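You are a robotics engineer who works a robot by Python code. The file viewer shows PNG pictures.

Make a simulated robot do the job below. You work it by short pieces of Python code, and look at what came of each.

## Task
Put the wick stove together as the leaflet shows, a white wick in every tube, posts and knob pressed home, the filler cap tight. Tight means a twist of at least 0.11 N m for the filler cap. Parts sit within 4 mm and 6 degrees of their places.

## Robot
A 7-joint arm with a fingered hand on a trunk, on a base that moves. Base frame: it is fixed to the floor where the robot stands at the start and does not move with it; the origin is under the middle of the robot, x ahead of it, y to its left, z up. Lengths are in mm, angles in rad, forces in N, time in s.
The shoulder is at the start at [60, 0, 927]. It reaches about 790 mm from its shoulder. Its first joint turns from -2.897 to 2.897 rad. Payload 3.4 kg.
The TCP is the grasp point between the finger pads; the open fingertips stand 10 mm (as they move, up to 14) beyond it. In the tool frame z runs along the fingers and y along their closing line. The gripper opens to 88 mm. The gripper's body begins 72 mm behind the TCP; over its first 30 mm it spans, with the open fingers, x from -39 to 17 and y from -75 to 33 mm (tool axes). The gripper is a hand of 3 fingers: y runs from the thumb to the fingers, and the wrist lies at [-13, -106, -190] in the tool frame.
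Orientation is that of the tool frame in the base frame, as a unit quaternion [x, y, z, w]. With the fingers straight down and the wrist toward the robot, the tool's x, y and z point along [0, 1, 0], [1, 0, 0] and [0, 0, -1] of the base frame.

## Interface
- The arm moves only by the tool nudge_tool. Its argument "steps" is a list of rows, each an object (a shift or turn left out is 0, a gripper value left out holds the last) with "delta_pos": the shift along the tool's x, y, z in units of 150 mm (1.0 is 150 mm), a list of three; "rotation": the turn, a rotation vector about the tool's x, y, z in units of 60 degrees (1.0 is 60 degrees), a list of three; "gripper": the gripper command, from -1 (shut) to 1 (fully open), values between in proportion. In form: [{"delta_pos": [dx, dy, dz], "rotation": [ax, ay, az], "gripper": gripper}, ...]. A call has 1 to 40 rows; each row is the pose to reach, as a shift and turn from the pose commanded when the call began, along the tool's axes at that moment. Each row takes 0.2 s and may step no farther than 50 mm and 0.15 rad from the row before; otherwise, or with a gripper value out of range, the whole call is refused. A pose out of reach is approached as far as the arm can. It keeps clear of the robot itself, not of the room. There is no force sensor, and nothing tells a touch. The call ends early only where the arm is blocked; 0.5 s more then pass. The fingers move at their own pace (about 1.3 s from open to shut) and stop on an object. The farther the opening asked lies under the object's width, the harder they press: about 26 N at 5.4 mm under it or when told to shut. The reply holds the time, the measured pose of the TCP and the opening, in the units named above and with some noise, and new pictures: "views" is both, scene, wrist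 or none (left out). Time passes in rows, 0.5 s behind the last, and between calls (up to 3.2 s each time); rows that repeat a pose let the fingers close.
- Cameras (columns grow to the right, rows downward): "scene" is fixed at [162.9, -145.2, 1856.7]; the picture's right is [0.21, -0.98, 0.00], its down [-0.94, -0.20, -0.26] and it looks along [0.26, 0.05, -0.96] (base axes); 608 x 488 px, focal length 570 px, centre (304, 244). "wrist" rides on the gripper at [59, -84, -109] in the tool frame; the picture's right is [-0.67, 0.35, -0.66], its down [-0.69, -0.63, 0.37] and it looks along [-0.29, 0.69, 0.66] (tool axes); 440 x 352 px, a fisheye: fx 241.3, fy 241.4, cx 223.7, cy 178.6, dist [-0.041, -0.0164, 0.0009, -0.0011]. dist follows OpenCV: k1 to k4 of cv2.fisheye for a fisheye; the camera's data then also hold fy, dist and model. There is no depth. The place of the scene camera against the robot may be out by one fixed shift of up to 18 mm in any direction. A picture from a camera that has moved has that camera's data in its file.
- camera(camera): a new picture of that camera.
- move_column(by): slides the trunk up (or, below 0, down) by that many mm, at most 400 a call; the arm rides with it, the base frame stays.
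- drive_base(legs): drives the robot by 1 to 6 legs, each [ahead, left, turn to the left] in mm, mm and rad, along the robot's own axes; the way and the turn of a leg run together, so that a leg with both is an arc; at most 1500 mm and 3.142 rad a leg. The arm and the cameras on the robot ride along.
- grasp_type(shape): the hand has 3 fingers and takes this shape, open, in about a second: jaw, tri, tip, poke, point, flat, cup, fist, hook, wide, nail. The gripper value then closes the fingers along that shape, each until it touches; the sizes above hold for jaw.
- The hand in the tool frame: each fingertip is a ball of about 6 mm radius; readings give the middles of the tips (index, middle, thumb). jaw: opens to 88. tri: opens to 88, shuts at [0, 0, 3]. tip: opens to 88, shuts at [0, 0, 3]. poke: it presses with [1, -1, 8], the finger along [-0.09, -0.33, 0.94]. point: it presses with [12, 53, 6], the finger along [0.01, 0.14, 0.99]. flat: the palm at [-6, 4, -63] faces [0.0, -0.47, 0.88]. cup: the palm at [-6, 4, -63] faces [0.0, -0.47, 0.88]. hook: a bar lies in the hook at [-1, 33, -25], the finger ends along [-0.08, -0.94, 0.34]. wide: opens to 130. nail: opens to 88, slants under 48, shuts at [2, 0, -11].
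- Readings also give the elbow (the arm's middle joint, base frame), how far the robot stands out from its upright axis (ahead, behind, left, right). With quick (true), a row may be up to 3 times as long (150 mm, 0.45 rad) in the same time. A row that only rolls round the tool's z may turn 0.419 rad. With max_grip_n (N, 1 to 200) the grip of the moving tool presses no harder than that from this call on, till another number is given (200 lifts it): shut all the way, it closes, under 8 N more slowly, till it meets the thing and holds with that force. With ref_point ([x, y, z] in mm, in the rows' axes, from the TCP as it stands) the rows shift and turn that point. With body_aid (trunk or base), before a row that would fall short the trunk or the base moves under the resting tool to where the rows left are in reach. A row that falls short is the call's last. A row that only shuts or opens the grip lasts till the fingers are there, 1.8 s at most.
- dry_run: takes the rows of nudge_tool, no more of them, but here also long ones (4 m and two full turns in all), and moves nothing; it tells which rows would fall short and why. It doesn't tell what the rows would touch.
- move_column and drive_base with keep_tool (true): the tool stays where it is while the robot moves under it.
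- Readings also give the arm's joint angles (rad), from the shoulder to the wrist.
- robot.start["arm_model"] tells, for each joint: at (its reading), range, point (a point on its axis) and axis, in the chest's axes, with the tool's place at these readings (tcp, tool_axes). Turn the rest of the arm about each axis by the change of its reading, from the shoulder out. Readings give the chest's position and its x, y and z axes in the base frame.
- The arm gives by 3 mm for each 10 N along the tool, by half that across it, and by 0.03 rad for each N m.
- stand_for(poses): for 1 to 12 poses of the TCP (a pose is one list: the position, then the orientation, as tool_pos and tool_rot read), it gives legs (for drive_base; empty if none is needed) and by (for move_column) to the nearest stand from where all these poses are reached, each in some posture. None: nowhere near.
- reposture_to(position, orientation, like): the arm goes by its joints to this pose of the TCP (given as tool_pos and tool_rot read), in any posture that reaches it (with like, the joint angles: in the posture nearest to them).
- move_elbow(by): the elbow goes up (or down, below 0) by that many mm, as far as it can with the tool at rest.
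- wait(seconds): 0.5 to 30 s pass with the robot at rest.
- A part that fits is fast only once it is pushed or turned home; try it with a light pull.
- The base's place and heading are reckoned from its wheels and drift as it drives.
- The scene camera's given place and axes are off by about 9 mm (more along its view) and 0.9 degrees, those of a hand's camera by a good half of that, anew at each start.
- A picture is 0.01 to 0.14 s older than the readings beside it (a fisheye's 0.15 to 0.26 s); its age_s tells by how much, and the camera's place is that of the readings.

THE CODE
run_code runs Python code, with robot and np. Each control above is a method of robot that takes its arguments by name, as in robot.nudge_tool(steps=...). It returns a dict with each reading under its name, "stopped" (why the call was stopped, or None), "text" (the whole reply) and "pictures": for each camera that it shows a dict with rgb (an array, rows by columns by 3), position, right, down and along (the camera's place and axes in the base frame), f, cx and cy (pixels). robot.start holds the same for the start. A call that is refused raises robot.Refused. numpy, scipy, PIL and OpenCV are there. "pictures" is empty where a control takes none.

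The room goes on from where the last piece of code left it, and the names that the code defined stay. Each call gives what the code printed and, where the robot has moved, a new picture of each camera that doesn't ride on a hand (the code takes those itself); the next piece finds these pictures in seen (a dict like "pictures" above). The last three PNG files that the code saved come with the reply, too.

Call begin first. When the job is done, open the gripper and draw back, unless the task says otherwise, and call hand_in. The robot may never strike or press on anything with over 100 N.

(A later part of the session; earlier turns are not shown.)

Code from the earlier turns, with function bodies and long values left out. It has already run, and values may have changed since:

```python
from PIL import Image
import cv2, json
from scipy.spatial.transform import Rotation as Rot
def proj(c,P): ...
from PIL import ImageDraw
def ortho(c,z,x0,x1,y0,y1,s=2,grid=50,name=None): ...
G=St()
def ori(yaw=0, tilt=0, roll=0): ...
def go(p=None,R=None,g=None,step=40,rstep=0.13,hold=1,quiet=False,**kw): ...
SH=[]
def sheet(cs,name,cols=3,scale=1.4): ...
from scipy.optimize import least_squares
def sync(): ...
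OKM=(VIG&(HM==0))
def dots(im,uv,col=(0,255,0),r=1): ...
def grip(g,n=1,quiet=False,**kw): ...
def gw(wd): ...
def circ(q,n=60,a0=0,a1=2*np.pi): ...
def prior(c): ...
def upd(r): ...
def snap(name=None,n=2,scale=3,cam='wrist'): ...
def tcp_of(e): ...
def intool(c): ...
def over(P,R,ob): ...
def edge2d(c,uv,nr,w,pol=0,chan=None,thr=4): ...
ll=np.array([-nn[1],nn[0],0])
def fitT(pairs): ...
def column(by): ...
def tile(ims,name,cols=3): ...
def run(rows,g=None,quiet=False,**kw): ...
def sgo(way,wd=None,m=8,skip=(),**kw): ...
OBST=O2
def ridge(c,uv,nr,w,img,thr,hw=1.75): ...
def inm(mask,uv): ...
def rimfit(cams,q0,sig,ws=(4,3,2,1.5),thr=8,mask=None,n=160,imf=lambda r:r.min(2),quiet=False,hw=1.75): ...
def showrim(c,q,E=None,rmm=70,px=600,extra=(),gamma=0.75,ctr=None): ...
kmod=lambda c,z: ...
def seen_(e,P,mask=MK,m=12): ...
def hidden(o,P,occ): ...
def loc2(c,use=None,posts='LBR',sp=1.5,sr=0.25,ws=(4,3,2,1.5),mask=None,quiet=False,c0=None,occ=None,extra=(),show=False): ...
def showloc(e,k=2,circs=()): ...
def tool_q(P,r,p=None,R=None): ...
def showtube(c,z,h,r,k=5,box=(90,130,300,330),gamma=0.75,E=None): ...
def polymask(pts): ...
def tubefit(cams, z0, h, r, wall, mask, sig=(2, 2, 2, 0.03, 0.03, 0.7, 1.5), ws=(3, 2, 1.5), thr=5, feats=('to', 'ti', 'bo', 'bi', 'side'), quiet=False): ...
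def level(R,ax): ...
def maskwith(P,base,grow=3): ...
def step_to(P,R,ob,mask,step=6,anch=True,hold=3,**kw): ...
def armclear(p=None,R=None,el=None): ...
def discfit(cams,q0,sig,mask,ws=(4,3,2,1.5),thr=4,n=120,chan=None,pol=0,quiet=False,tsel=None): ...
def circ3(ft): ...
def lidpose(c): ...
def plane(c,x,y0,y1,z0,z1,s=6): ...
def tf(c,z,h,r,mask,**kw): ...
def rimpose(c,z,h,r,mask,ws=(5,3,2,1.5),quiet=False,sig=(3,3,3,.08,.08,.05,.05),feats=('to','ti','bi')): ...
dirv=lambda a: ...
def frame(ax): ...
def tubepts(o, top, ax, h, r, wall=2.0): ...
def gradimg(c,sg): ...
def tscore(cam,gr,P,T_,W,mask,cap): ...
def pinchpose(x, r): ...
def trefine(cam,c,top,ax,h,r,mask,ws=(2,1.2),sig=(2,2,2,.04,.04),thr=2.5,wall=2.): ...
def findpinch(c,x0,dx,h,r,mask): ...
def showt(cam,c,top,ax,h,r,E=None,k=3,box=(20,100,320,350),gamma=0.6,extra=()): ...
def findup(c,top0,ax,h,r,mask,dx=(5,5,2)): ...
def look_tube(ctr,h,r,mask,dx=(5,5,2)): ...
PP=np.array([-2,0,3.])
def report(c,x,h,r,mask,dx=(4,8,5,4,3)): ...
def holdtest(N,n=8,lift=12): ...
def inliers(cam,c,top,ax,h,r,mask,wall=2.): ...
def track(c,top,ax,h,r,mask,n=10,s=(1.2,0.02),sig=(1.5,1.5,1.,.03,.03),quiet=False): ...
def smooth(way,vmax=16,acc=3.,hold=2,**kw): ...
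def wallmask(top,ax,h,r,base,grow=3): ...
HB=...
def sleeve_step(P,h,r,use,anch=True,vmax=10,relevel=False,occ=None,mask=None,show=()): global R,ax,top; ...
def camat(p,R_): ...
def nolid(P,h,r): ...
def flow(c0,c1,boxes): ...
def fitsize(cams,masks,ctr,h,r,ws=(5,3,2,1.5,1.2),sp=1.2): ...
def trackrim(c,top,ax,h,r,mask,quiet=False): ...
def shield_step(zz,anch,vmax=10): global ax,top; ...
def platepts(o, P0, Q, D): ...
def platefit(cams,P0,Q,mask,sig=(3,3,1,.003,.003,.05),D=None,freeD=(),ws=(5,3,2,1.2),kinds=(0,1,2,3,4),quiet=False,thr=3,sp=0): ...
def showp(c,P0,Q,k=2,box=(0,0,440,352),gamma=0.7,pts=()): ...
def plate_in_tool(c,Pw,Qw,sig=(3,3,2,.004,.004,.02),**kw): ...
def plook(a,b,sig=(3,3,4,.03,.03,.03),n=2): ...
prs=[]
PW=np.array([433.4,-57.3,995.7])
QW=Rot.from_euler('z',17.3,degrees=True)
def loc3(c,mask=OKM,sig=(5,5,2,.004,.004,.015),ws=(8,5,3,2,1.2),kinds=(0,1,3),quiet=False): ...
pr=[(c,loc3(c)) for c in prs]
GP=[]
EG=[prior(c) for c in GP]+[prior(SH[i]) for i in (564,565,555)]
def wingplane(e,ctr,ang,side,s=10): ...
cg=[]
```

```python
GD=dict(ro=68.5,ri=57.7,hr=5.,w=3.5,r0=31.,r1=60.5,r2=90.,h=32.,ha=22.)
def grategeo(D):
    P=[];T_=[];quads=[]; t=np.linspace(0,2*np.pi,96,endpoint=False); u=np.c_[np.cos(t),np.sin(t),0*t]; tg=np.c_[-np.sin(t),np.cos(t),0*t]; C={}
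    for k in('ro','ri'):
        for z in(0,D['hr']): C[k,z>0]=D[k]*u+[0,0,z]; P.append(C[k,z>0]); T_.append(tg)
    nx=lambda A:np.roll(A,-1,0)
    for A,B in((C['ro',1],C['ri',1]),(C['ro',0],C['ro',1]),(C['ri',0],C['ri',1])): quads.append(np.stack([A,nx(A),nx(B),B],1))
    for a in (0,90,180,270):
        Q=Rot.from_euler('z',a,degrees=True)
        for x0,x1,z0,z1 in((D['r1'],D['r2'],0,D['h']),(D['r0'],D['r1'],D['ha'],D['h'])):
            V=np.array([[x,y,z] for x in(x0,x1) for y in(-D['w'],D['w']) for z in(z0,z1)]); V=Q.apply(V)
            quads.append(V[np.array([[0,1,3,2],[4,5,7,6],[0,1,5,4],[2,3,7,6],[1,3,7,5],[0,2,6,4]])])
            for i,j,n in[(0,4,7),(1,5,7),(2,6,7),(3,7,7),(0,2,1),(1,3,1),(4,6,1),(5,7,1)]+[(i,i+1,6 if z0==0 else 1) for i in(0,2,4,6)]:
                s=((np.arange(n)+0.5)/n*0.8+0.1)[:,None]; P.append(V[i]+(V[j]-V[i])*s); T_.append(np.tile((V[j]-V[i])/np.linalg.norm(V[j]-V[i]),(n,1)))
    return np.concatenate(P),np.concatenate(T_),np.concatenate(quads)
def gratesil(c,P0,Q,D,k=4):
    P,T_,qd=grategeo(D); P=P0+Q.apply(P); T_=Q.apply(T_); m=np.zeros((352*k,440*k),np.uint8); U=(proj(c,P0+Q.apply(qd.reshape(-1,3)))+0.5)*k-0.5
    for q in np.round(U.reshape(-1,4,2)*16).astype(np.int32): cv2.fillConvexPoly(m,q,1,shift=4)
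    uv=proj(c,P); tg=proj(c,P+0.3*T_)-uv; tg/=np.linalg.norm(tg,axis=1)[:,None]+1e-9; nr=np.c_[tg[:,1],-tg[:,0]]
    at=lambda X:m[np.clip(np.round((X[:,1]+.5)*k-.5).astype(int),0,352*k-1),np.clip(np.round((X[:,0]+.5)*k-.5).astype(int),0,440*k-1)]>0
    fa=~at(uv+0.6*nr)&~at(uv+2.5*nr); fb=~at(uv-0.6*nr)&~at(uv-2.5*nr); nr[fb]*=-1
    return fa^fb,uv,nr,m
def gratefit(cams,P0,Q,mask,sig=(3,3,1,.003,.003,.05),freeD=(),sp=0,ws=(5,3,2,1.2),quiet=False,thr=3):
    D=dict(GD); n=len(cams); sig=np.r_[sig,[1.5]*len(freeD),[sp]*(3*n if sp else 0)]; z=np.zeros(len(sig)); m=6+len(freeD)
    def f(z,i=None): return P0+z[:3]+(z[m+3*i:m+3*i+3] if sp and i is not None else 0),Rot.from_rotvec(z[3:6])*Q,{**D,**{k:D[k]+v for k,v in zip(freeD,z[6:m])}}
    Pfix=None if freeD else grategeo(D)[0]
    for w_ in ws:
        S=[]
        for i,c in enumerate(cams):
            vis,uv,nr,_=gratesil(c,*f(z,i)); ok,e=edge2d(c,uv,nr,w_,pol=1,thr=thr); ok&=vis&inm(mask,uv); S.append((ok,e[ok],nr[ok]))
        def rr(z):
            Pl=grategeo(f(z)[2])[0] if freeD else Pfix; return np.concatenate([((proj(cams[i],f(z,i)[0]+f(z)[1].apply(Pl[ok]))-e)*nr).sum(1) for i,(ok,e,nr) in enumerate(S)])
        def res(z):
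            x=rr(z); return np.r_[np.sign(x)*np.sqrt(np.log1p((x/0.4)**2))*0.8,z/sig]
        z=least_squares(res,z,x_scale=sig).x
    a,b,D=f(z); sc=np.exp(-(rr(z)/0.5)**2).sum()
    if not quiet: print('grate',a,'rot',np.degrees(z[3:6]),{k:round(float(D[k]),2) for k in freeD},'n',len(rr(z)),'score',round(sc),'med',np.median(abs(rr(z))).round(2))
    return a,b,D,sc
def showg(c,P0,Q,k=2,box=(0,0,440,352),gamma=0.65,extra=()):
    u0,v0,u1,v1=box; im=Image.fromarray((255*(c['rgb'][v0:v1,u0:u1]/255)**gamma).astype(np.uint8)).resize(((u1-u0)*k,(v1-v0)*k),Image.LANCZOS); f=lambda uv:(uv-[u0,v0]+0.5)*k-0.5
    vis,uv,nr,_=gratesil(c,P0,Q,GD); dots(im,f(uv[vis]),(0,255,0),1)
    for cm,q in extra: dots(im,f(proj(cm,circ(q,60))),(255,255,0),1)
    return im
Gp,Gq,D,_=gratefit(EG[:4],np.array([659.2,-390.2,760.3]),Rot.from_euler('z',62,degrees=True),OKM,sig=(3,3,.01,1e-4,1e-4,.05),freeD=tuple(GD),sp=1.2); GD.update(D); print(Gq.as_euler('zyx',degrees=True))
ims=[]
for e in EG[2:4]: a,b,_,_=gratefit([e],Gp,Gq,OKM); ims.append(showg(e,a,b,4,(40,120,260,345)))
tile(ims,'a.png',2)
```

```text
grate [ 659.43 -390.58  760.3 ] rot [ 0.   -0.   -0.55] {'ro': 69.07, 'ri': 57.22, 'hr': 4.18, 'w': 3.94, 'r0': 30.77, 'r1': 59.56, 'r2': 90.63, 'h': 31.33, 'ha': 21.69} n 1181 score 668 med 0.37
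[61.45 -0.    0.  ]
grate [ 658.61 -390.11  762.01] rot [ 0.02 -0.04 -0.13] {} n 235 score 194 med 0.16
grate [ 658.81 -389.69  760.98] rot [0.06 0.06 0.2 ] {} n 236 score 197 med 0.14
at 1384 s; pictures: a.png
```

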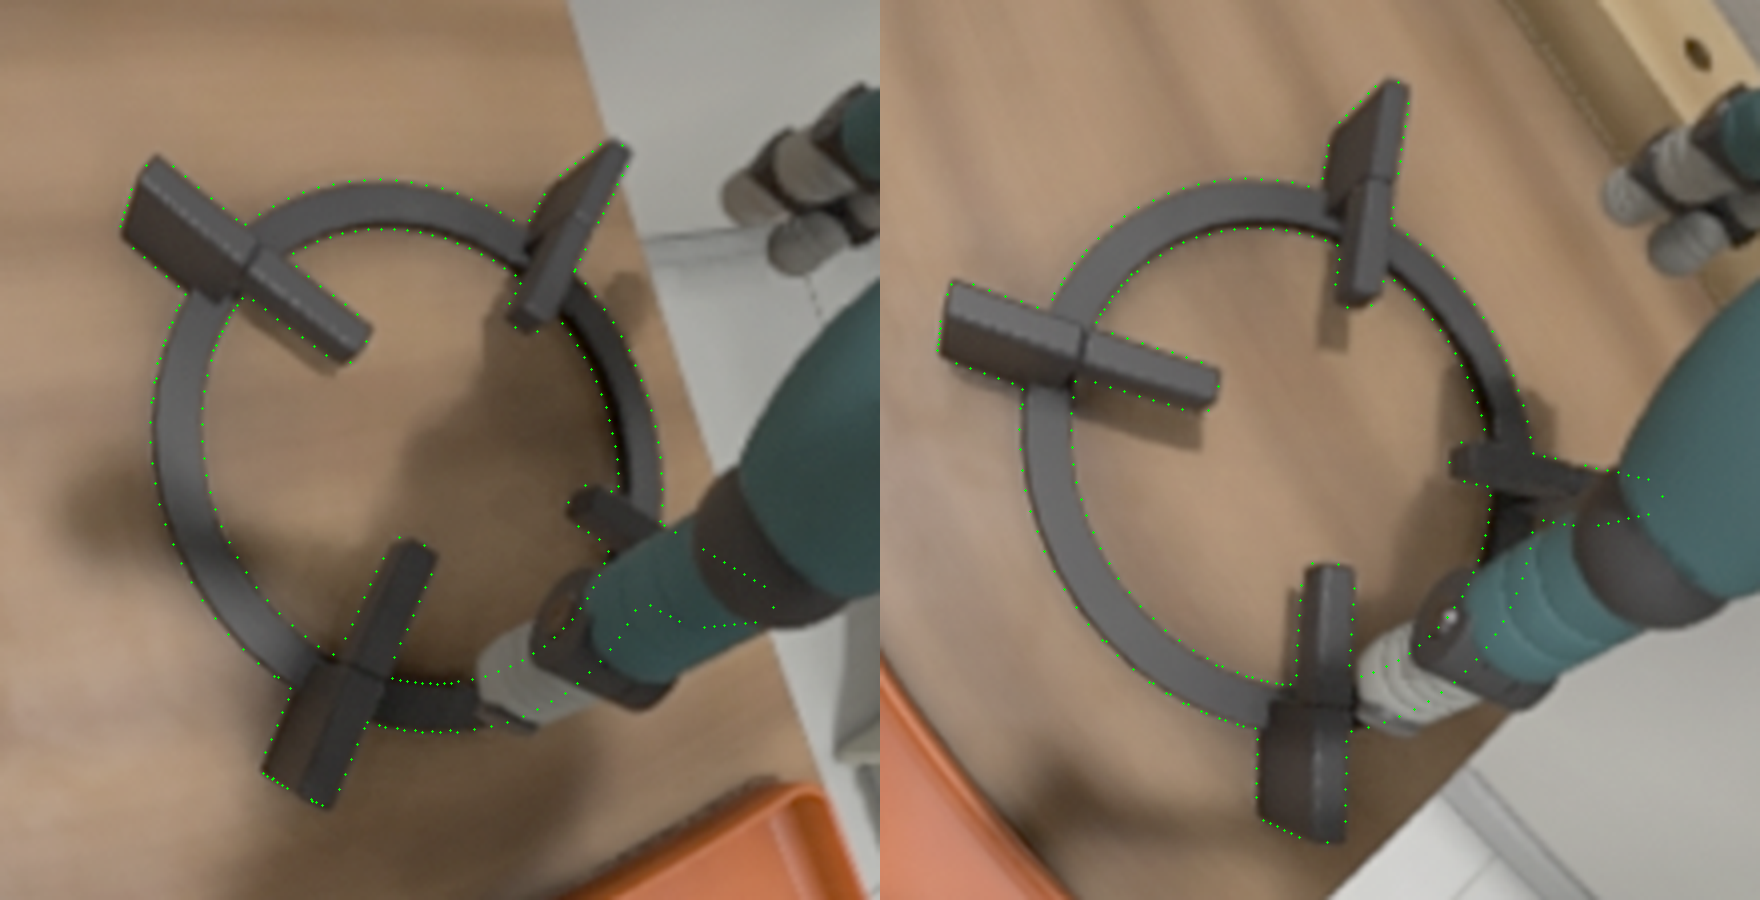

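```python
YW=61.5-90; R=ori(YW); GO=np.array([40.5,0,29.3]); MG=HB&polymask([(0,0),(440,0),(440,130),(270,120),(215,160),(180,190),(180,240),(200,285),(260,300),(300,352),(0,352)])
Gp=np.array([658.8,-390.1,760.8]); Gq=Rot.from_euler('z',61.5,degrees=True); OBST.pop('grate')
grip(gw(26),n=1,quiet=True)
sgo([(over(Gp+[0,0,70],R,GO),R)],wd=26,hold=0,quiet=True,step=25); sgo([(over(Gp+[0,0,24],R,GO),R)],wd=26,hold=3,quiet=True,step=15); print(armclear(),G.last['joint angles'])
def glook(a,b,sig=(3,3,2,.004,.004,.03),n=2,starts=((0,0,0),),ws=(5,3,2,1.2),c=None):
    c=c or snap(n=n); best=None
    for s in starts:
        Q=Rot.from_rotvec(np.radians(s)); r_=gratefit([intool(c)],PP+Q.apply(a-PP),Q*b,MG,sig=sig,ws=ws,quiet=True)
        if best is None or r_[3]>best[3]: best=r_
    a,b,_,sc=best; p_,R_=c['cmd']; n_=(R_*b).apply([0,0,1]); x_=R_.apply([1,0,0]); y_=R_.apply([0,1,0])
    print(c['rd']['t'],'score',round(sc),'in tool',a,'sag,roll',np.degrees([n_@x_,n_@y_]),'yaw',round((R_*b).as_euler('zyx',degrees=True)[0],1),'world',p_+R_.apply(a),c['rd']['fingertips']); return c,a,b
c,a,b=glook(R.inv().apply(Gp-G.p),R.inv()*Gq); ims=[showg(intool(c),a,b,2)]
Gp=G.p+R.apply(a); Gq=R*b; R=ori(Gq.as_euler('zyx',degrees=True)[0]-90)
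go(over(Gp,R,GO),R,step=8,hold=3,quiet=True); c,a,b=glook(R.inv().apply(Gp-G.p),R.inv()*Gq); ims.append(showg(intool(c),a,b,2))
if np.abs(a-GO).max()>0.8: go(G.p+R.apply(a-GO),hold=3,quiet=True); c,a,b=glook(GO,b)
tile(ims,'a.png',2)
```

```text
([(129.3, 'lugR'), (130.5, 'postR')], array([ 324., -263., 1192.])) [-0.4, 0.716, -0.89, 1.953, 1.072, 0.222, -0.405]
1390.2 score 194 in tool [42.39  3.3  49.91] sag,roll [-0.05 -0.38] yaw 62.0 world [ 662.6  -390.01  764.19] [[5.1, 19.2, 2.9], [-9.2, 18.9, 2.4], [0.3, -18.4, 2.8]]
1391.5 score 167 in tool [39.94 -0.74 29.67] sag,roll [-0.08 -0.4 ] yaw 61.9 world [ 661.68 -390.16  763.82] [[5.1, 19.2, 2.9], [-9.2, 18.9, 2.4], [0.3, -18.4, 2.8]]
at 1392 s; pictures: scene, a.png
```

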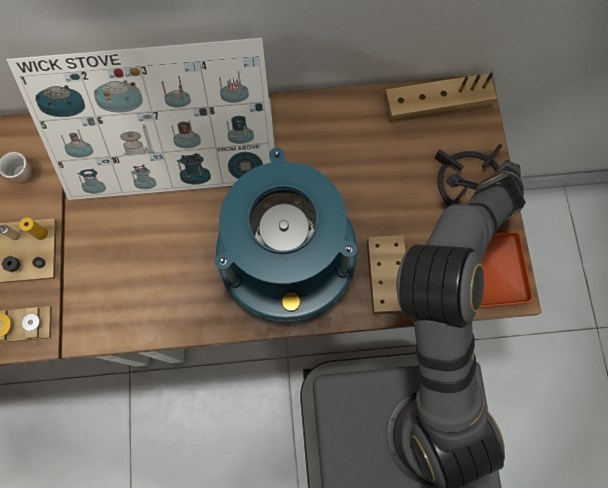

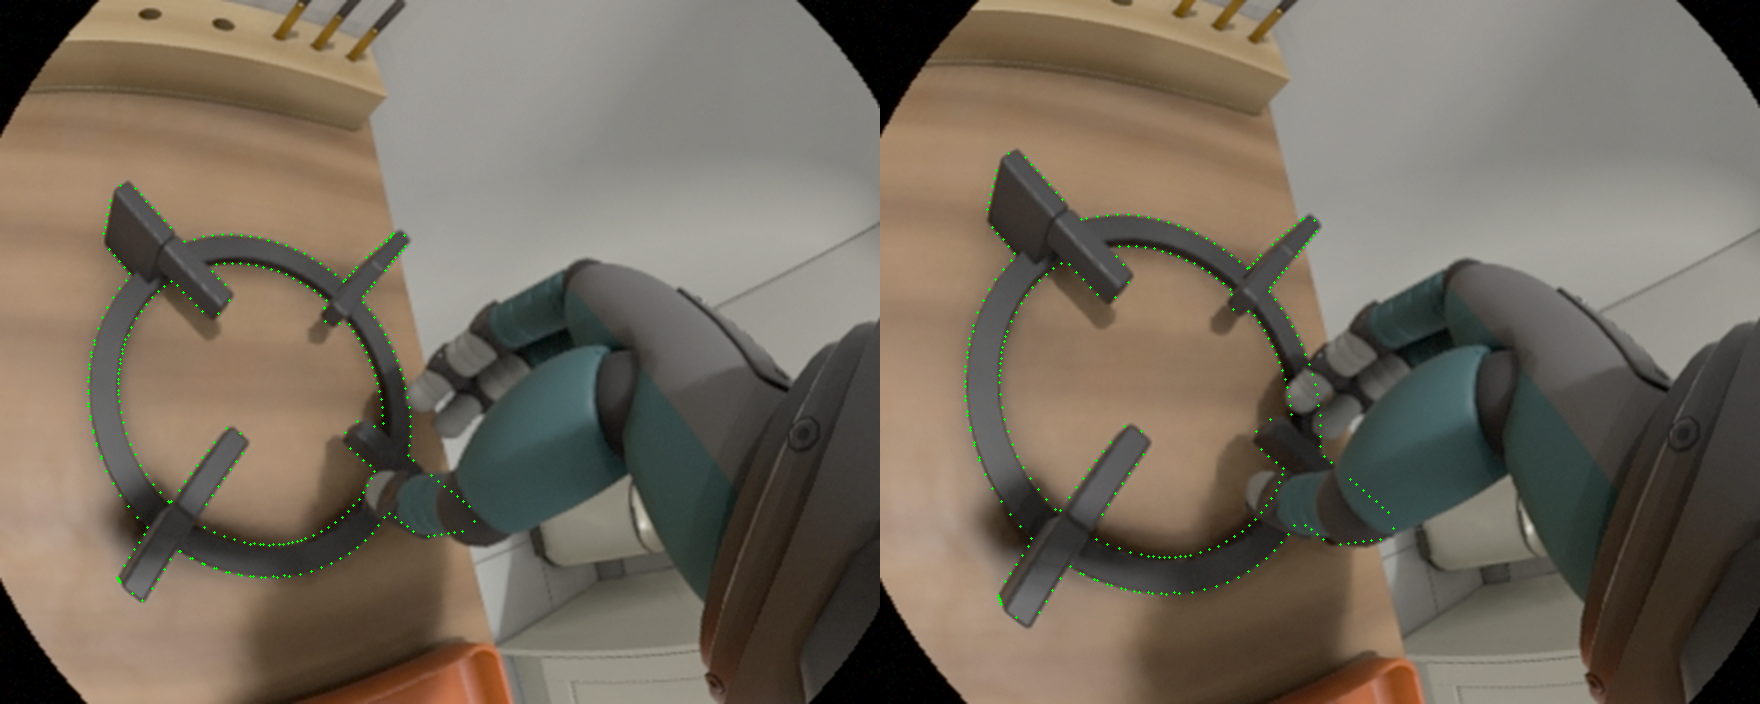

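```python
print(G.mp-G.p); go(G.p+[0,0,-0.7],hold=2,quiet=True)
grip(-1,n=3,max_grip_n=15); cs=[snap(n=1)]
for dz,h in ((4,2),(4,2),(0,8),(0,8)):
    go(G.p+[0,0,dz],step=2,hold=h,quiet=True); cs.append(snap(n=1))
ims=[]
for c in cs:
    c,a,b=glook(a,b,sig=(3,3,3,.05,.05,.05),starts=((0,0,0),(0,-2,0),(0,2,0)),c=c); ims.append(showg(intool(c),a,b,2,(0,50,300,352)))
tile(ims,'a.png',3)
```

```text
[-3.41 -0.21 -1.34]
w 3.0 tips [[5.2, 5.1, 2.6], [-10.2, 6.0, 2.6], [-0.8, -10.3, 2.7]] err [-2.51 -0.3  -2.94]
1394.1 score 162 in tool [39.83 -0.59 27.65] sag,roll [-0.07 -0.45] yaw 61.7 world [ 661.77 -390.33  765.14] [[5.2, 5.1, 2.6], [-10.2, 6.0, 2.6], [-0.8, -10.3, 2.7]]
1395.1 score 161 in tool [39.26 -0.84 28.92] sag,roll [ 1.3  -0.03] yaw 61.9 world [ 661.28 -390.71  767.87] [[5.0, 5.5, 3.4], [-10.2, 6.0, 2.6], [-0.8, -10.3, 2.7]]
1396.1 score 153 in tool [38.59 -0.67 30.03] sag,roll [2.74 0.06] yaw 61.6 world [ 661.11 -391.38  770.76] [[5.0, 5.5, 3.4], [-10.2, 6.0, 2.6], [-0.8, -10.3, 2.7]]
1397.9 score 165 in tool [38.23 -0.26 30.6 ] sag,roll [3.37 0.7 ] yaw 60.9 world [ 661.31 -391.89  770.19] [[2.8, 6.3, 2.6], [-7.7, 5.6, 2.8], [0.1, -9.2, 1.5]]
1399.8 score 164 in tool [38.21 -0.24 30.53] sag,roll [3.43 0.72] yaw 60.9 world [ 661.31 -391.92  770.26] [[2.8, 6.3, 2.6], [-7.7, 5.6, 2.8], [0.1, -9.2, 1.5]]
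at 1400 s; pictures: scene, a.png
```

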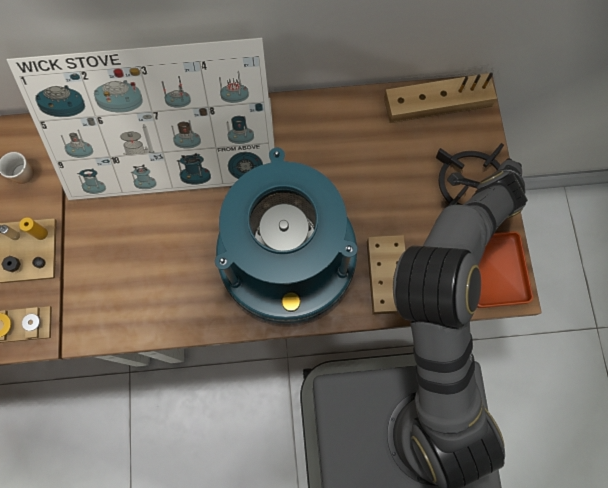

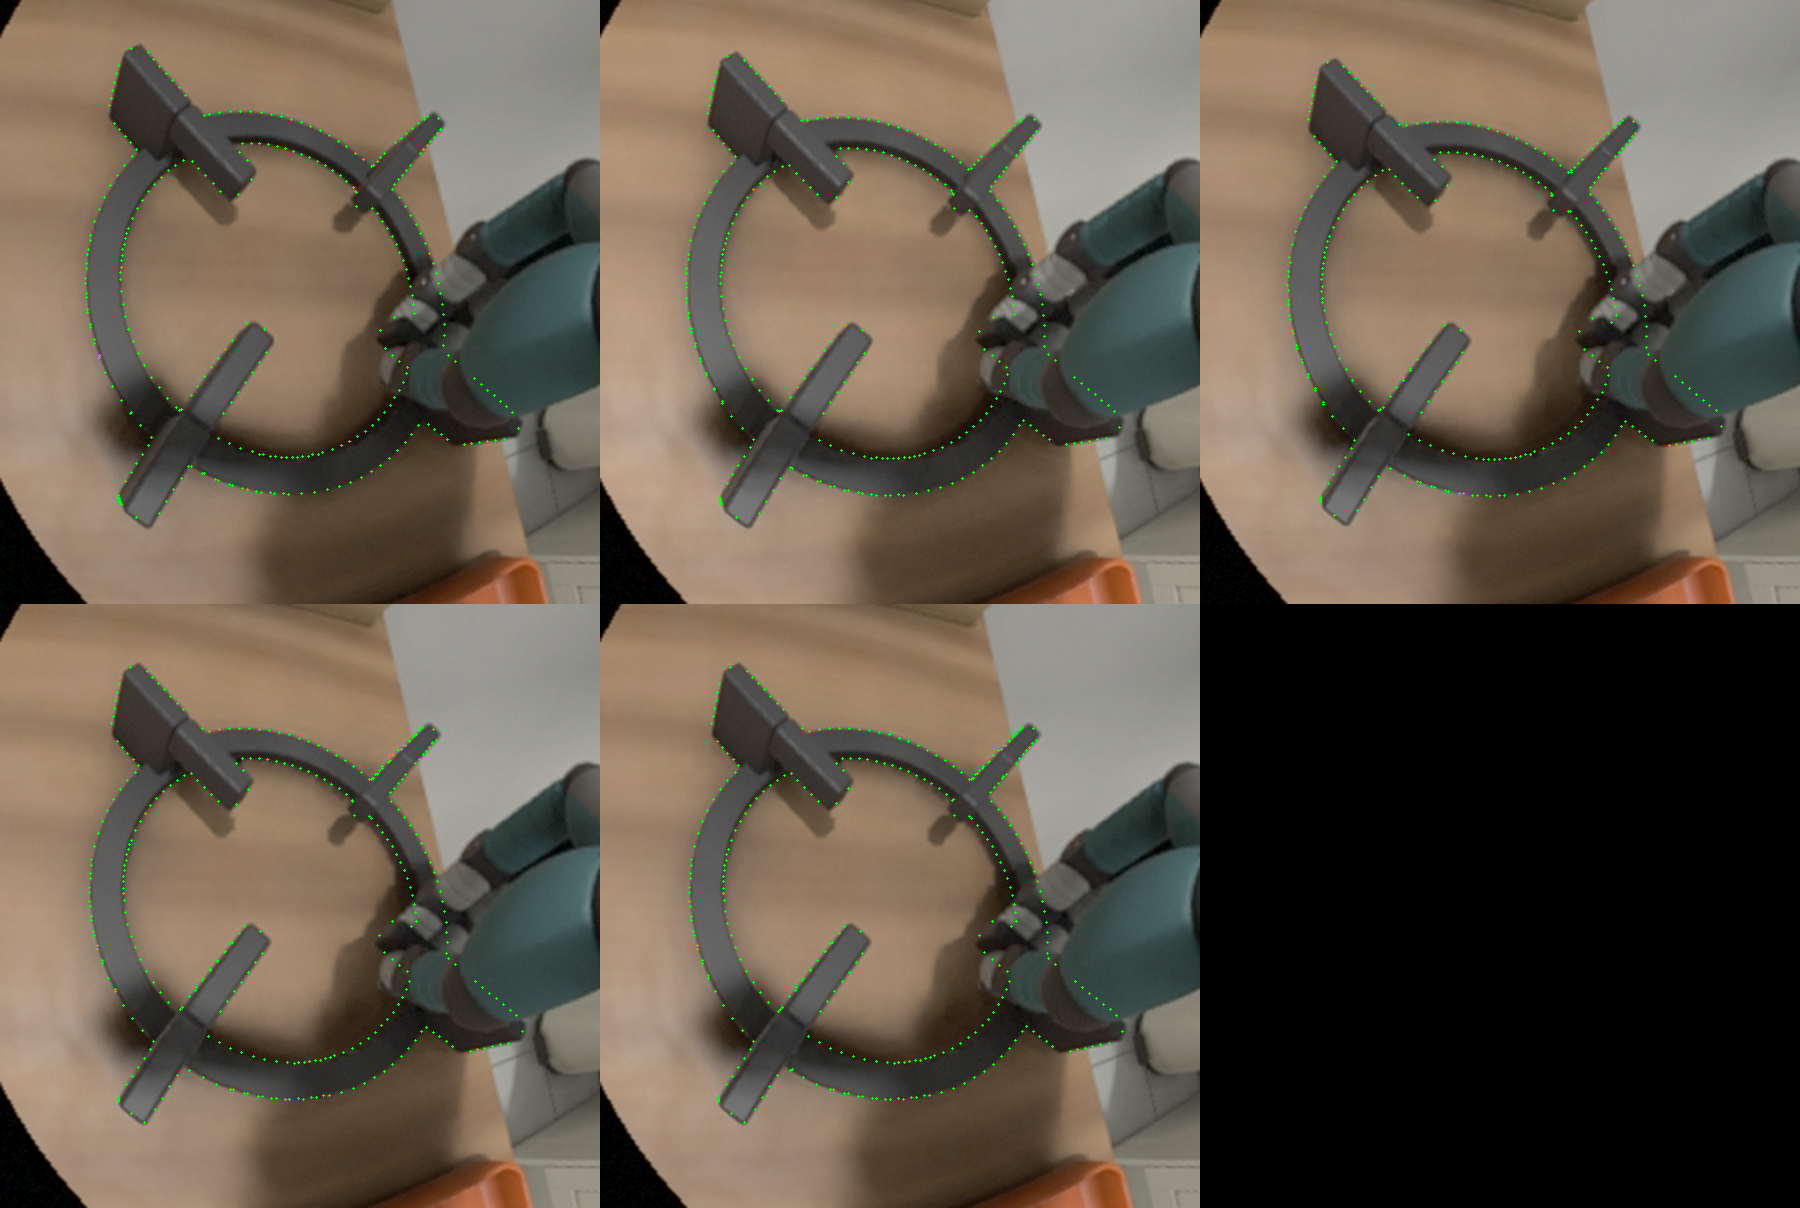

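```python
go(G.p+[0,0,-7],step=2,hold=1,quiet=True)
smooth([(G.p+110*ll,G.R)],vmax=14,hold=2); c,a,b=glook(np.array([39.5,-0.5,28]),b,sig=(3,3,3,.05,.05,.08),starts=((0,0,0),(0,2,0),(0,0,4),(0,0,-4))); ims=[showg(intool(c),a,b,2,(0,50,300,352))]; print(armclear())
cs=[]
for dz,h in ((7,2),(7,2),(7,2),(7,2),(0,8)):
    go(G.p+[0,0,dz],step=3.5,hold=h,quiet=True); cs.append(snap(n=1))
for c in cs:
    c,a,b=glook(a,b,sig=(3,3,3,.05,.05,.05),starts=((0,0,0),(0,-3,0),(0,3,0)),c=c); ims.append(showg(intool(c),a,b,2,(0,50,300,352)))
tile(ims,'a.png',3)
```

```text
1404.4 score 179 in tool [40.67  3.94 28.98] sag,roll [ 0.34 -0.3 ] yaw 55.5 world [ 634.   -286.52  764.81] [[5.9, 5.9, 3.4], [-8.1, 5.3, 3.6], [0.7, -8.9, 3.7]]
([(37.5, 'lugR'), (38.6, 'postR')], array([ 278., -182., 1163.]))
1405.2 score 161 in tool [39.54  3.09 31.25] sag,roll [ 2.82 -0.01] yaw 56.7 world [ 632.72 -287.12  769.53] [[5.9, 5.9, 3.4], [-8.1, 5.3, 3.6], [0.7, -8.9, 3.7]]
1406.1 score 170 in tool [37.91  2.47 33.42] sag,roll [5.61 0.18] yaw 57.4 world [ 631.41 -288.27  774.37] [[5.9, 5.9, 3.4], [-8.1, 5.3, 3.6], [0.7, -8.9, 3.7]]
1407.0 score 142 in tool [36.17  0.99 35.26] sag,roll [8.83 1.83] yaw 58.6 world [ 629.29 -289.1   779.53] [[5.9, 5.9, 3.4], [-7.9, 6.5, 4.5], [1.4, -9.1, 2.3]]
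1407.9 score 134 in tool [34.41  0.21 37.57] sag,roll [11.69  2.21] yaw 59.3 world [ 627.77 -290.29  784.22] [[5.9, 5.9, 3.4], [-7.9, 6.5, 4.5], [1.4, -9.1, 2.3]]
1409.8 score 139 in tool [34.14  0.26 38.04] sag,roll [12.14  2.05] yaw 59.2 world [ 627.68 -290.55  783.74] [[5.9, 5.9, 3.4], [-7.9, 6.5, 4.5], [1.4, -9.1, 2.3]]
at 1410 s; pictures: scene, a.png
```

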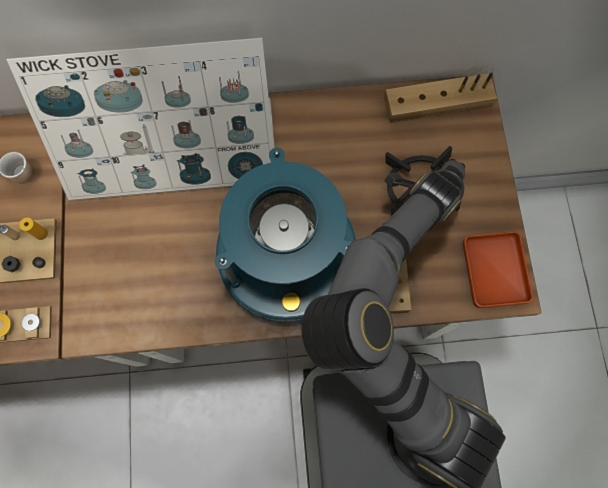

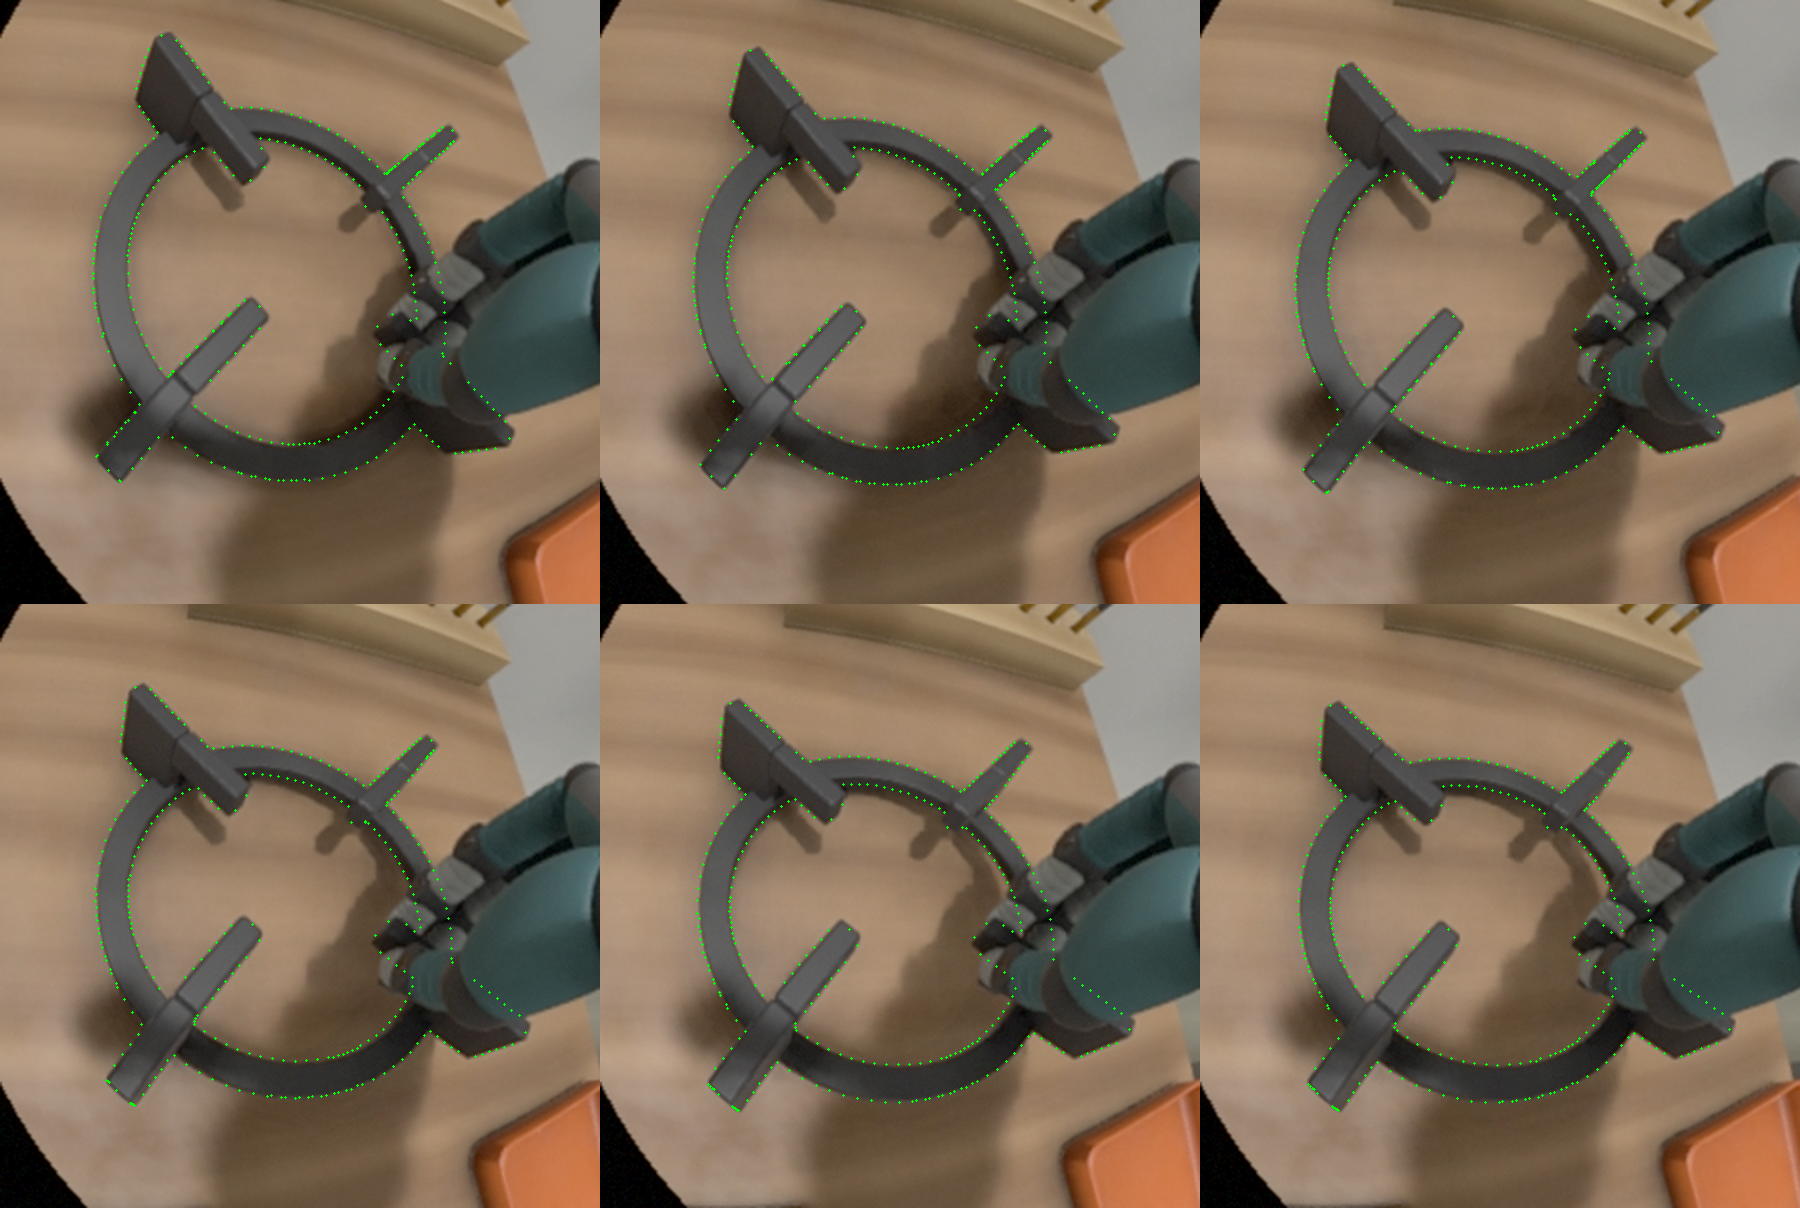

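```python
go(G.p+[0,0,-27],step=3.5,hold=2,quiet=True); grip(gw(26),n=3,max_grip_n=200)
go(G.p+[0,0,50],step=10,hold=3,quiet=True); c,a,b=glook(np.array([39,2,78.]),G.R.inv()*Rot.from_euler('z',57,degrees=True),sig=(4,4,3,.004,.004,.08),starts=((0,0,0),(0,0,3),(0,0,-3)))
Gp=G.mp+G.mR.apply(a); Gq=G.mR*b; print(Gp,armclear())
column(80); sync()
ya=Gq.as_euler('zyx',degrees=True)[0]; R=ori(ya,-14)
sgo([(G.p+[0,0,30],G.R),(Gp-60*dirv(ya)+[0,0,100],R)],wd=88,hold=2,quiet=True,step=25); print(armclear(),G.last['joint angles'])
cs=[]
for sh in ('tri','tip'):
    r=robot.grasp_type(shape=sh); upd(r)
    for w_ in (76,59,50):
        grip(gw(w_),n=3)
        if w_==59: cs.append(snap(n=2))
sheet(cs,'a.png',2,2)
```

```text
w 25.2 tips [[5.5, 18.1, 2.5], [-9.4, 19.4, 3.8], [0.4, -20.1, 2.6]] err [-1.83  0.14 -1.84]
1415.6 score 227 in tool [41.41  0.16 81.08] sag,roll [-0.24 -0.4 ] yaw 61.0 world [ 631.01 -284.09  763.71] [[5.5, 18.1, 2.5], [-9.4, 19.4, 3.8], [0.4, -20.1, 2.6]]
[ 628.8  -283.83  762.05] ([(59.1, 'postR'), (59.9, 'lugR')], array([ 251., -175., 1173.]))
chest [100.2, -374.2, 1084.4] q [-0.756, 0.885, -0.935, 2.028, 1.164, 0.171, -0.154]
([(212.8, 'table'), (272.2, 'lugR')], array([ 268., -599., 1109.])) [1.573, 1.442, 1.299, 1.859, -0.759, 0.585, -1.009]
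w 76.0 tips [[6.9, 44.4, 3.1], [-8.6, 43.4, 3.5], [0.6, -45.0, 1.8]] err [ 0.08 -0.06  1.29]
w 60.2 tips [[7.5, 34.8, 3.7], [-7.0, 35.7, 2.7], [0.1, -35.8, 3.3]] err [0.08 0.04 1.29]
w 50.3 tips [[6.7, 29.8, 2.5], [-6.9, 30.5, 3.5], [0.0, -32.5, 2.9]] err [0.08 0.04 1.29]
w 76.4 tips [[0.2, 43.1, 2.7], [-8.3, -2.7, -40.0], [-0.3, -44.2, 2.9]] err [0.08 0.04 1.29]
w 59.8 tips [[0.1, 34.9, 3.2], [-8.6, -3.1, -39.3], [0.1, -36.0, 2.5]] err [0.08 0.04 1.29]
w 49.6 tips [[-0.1, 30.2, 2.6], [-6.6, -3.1, -39.1], [-0.2, -32.4, 3.7]] err [0.08 0.04 1.29]
at 1431 s; pictures: scene, a.png
```

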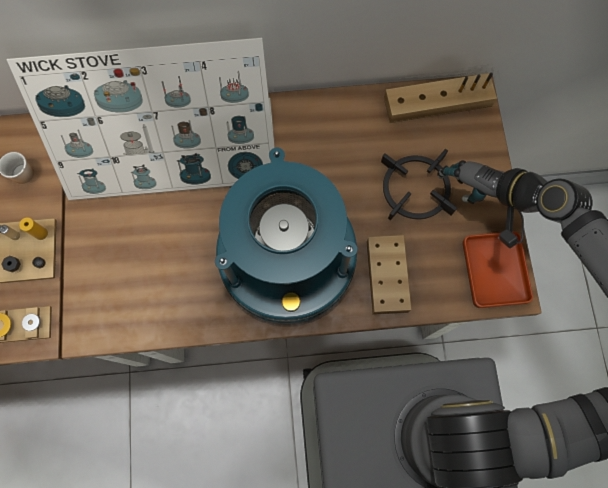

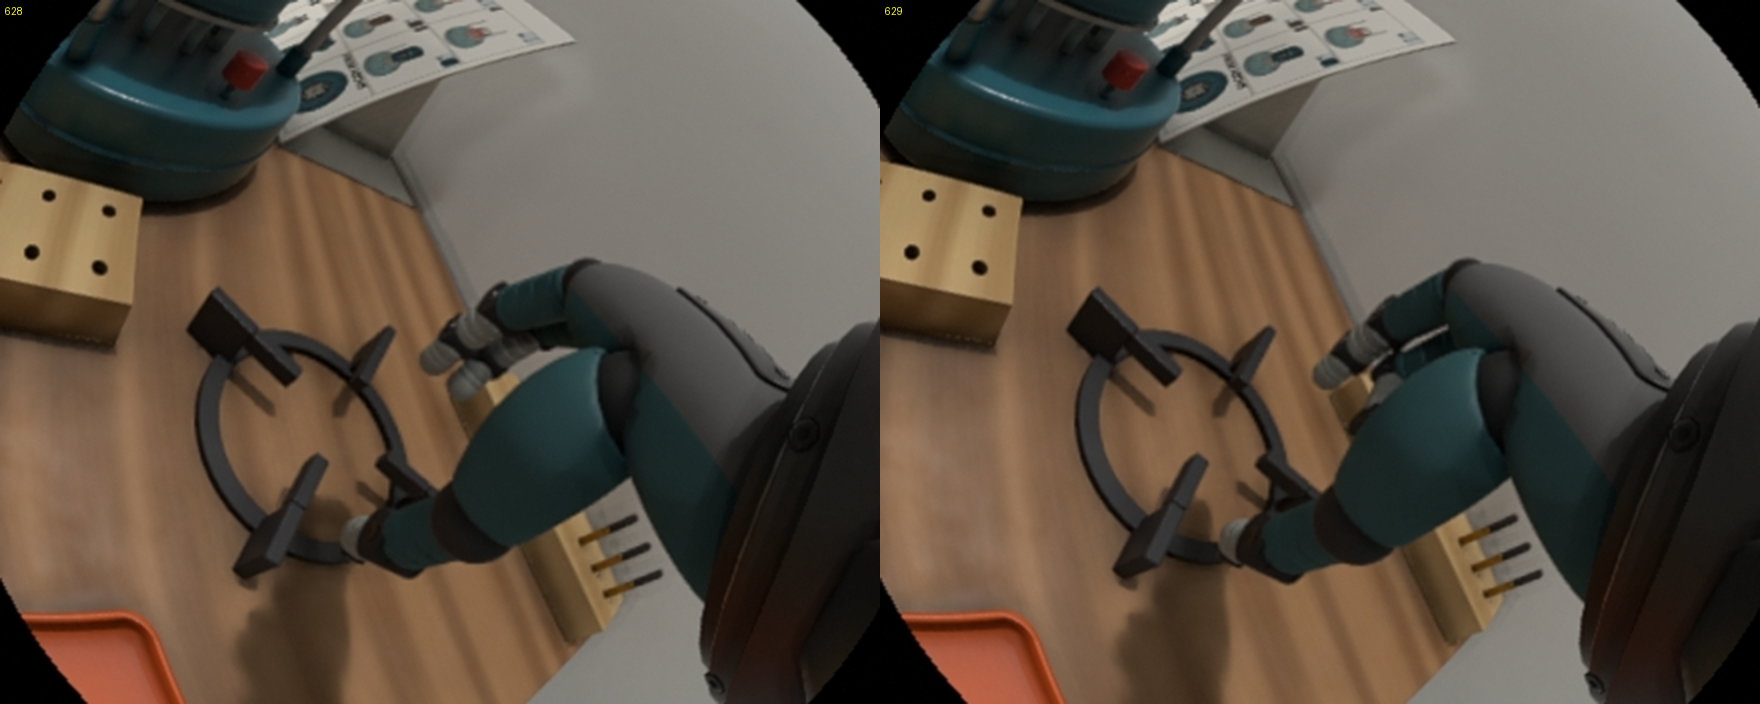

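```python
import inspect
c=snap(n=2)
a,b,D,sc=gratefit([prior(c)],Gp,Gq,MG,sig=(5,5,2,.003,.003,.05))
showg(prior(c),a,b,k=3).save('a.png')
s=snap('s.png',n=1,cam='scene',scale=2)
print(a,b.as_euler('zyx',degrees=True), G.last['fingertips'], G.w)
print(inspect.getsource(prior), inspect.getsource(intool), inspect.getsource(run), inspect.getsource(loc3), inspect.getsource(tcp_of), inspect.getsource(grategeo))
print(OBST)
```

```text
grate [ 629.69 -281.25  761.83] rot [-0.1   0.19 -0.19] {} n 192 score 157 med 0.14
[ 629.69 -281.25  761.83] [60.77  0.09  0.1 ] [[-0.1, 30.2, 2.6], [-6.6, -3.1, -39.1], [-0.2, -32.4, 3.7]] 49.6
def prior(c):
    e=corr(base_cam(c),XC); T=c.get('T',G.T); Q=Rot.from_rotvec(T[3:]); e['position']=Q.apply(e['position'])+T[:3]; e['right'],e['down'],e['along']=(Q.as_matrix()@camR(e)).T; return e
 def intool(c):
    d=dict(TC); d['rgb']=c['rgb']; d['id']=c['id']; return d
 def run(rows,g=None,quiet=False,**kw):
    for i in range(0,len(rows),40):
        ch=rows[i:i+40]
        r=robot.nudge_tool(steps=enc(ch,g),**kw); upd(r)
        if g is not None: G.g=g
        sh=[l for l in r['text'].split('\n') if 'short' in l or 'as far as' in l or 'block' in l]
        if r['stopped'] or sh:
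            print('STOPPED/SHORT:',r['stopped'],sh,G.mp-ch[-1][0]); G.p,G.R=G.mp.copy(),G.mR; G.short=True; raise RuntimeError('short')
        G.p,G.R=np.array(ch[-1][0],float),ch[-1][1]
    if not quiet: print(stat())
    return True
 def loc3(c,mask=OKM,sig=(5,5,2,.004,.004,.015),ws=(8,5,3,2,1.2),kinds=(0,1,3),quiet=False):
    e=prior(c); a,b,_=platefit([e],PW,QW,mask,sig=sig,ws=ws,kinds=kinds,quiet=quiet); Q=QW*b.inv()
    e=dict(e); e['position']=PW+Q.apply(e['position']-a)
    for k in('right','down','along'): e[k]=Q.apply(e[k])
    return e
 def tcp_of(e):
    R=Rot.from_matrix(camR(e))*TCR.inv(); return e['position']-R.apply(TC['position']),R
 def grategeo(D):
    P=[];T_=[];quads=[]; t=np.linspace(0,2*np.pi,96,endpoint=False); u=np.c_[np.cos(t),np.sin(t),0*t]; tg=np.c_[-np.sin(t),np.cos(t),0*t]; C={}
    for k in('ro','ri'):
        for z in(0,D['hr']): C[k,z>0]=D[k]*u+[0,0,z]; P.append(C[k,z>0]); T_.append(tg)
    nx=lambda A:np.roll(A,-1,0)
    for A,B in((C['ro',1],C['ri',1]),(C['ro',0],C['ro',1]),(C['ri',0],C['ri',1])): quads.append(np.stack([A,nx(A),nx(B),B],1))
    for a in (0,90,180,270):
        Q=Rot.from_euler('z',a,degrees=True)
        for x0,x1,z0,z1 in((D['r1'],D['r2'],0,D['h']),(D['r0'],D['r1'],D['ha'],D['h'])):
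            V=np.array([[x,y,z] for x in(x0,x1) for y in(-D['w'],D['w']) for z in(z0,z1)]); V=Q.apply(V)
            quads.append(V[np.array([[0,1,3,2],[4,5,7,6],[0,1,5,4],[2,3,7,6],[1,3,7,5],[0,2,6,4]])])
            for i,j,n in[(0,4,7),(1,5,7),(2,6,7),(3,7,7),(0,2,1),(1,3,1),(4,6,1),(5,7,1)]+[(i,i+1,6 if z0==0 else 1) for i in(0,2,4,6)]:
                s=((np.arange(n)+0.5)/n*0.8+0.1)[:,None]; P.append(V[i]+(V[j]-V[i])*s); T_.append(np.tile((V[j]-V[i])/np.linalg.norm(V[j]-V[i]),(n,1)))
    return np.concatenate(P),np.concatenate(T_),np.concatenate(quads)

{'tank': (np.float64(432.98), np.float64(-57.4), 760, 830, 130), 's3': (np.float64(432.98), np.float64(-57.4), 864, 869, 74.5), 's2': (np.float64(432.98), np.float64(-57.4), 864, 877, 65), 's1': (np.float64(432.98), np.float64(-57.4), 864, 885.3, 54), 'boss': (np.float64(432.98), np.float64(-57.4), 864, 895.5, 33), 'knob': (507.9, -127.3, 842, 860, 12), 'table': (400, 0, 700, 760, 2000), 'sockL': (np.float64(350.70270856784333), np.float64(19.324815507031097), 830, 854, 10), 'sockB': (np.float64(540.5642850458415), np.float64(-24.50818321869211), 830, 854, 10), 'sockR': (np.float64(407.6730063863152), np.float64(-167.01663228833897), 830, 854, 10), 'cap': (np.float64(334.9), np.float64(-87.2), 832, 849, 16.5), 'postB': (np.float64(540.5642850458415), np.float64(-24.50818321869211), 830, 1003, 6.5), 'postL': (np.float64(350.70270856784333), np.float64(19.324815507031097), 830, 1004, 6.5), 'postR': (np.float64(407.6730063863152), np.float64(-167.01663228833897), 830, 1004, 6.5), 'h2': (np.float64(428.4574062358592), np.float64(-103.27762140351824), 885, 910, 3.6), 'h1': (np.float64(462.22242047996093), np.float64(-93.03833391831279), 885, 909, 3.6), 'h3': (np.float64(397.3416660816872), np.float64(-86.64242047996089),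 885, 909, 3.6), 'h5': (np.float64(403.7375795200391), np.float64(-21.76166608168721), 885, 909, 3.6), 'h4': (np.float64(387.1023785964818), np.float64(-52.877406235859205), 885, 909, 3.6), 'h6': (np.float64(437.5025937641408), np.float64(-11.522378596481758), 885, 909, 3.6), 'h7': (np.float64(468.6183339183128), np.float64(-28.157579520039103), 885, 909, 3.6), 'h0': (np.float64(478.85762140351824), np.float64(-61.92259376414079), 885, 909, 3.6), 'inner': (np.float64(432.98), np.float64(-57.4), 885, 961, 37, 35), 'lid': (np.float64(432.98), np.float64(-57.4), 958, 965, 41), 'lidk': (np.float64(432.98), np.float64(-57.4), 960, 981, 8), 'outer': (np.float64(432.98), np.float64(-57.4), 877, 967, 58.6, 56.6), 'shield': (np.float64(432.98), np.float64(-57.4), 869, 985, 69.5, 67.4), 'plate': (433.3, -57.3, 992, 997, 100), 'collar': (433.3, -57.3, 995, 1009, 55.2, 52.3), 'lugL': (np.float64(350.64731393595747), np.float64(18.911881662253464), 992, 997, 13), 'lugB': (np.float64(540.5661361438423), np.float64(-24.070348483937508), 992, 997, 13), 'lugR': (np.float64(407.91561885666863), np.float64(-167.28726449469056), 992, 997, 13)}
at 1431 s; pictures: a.png, s.png
```

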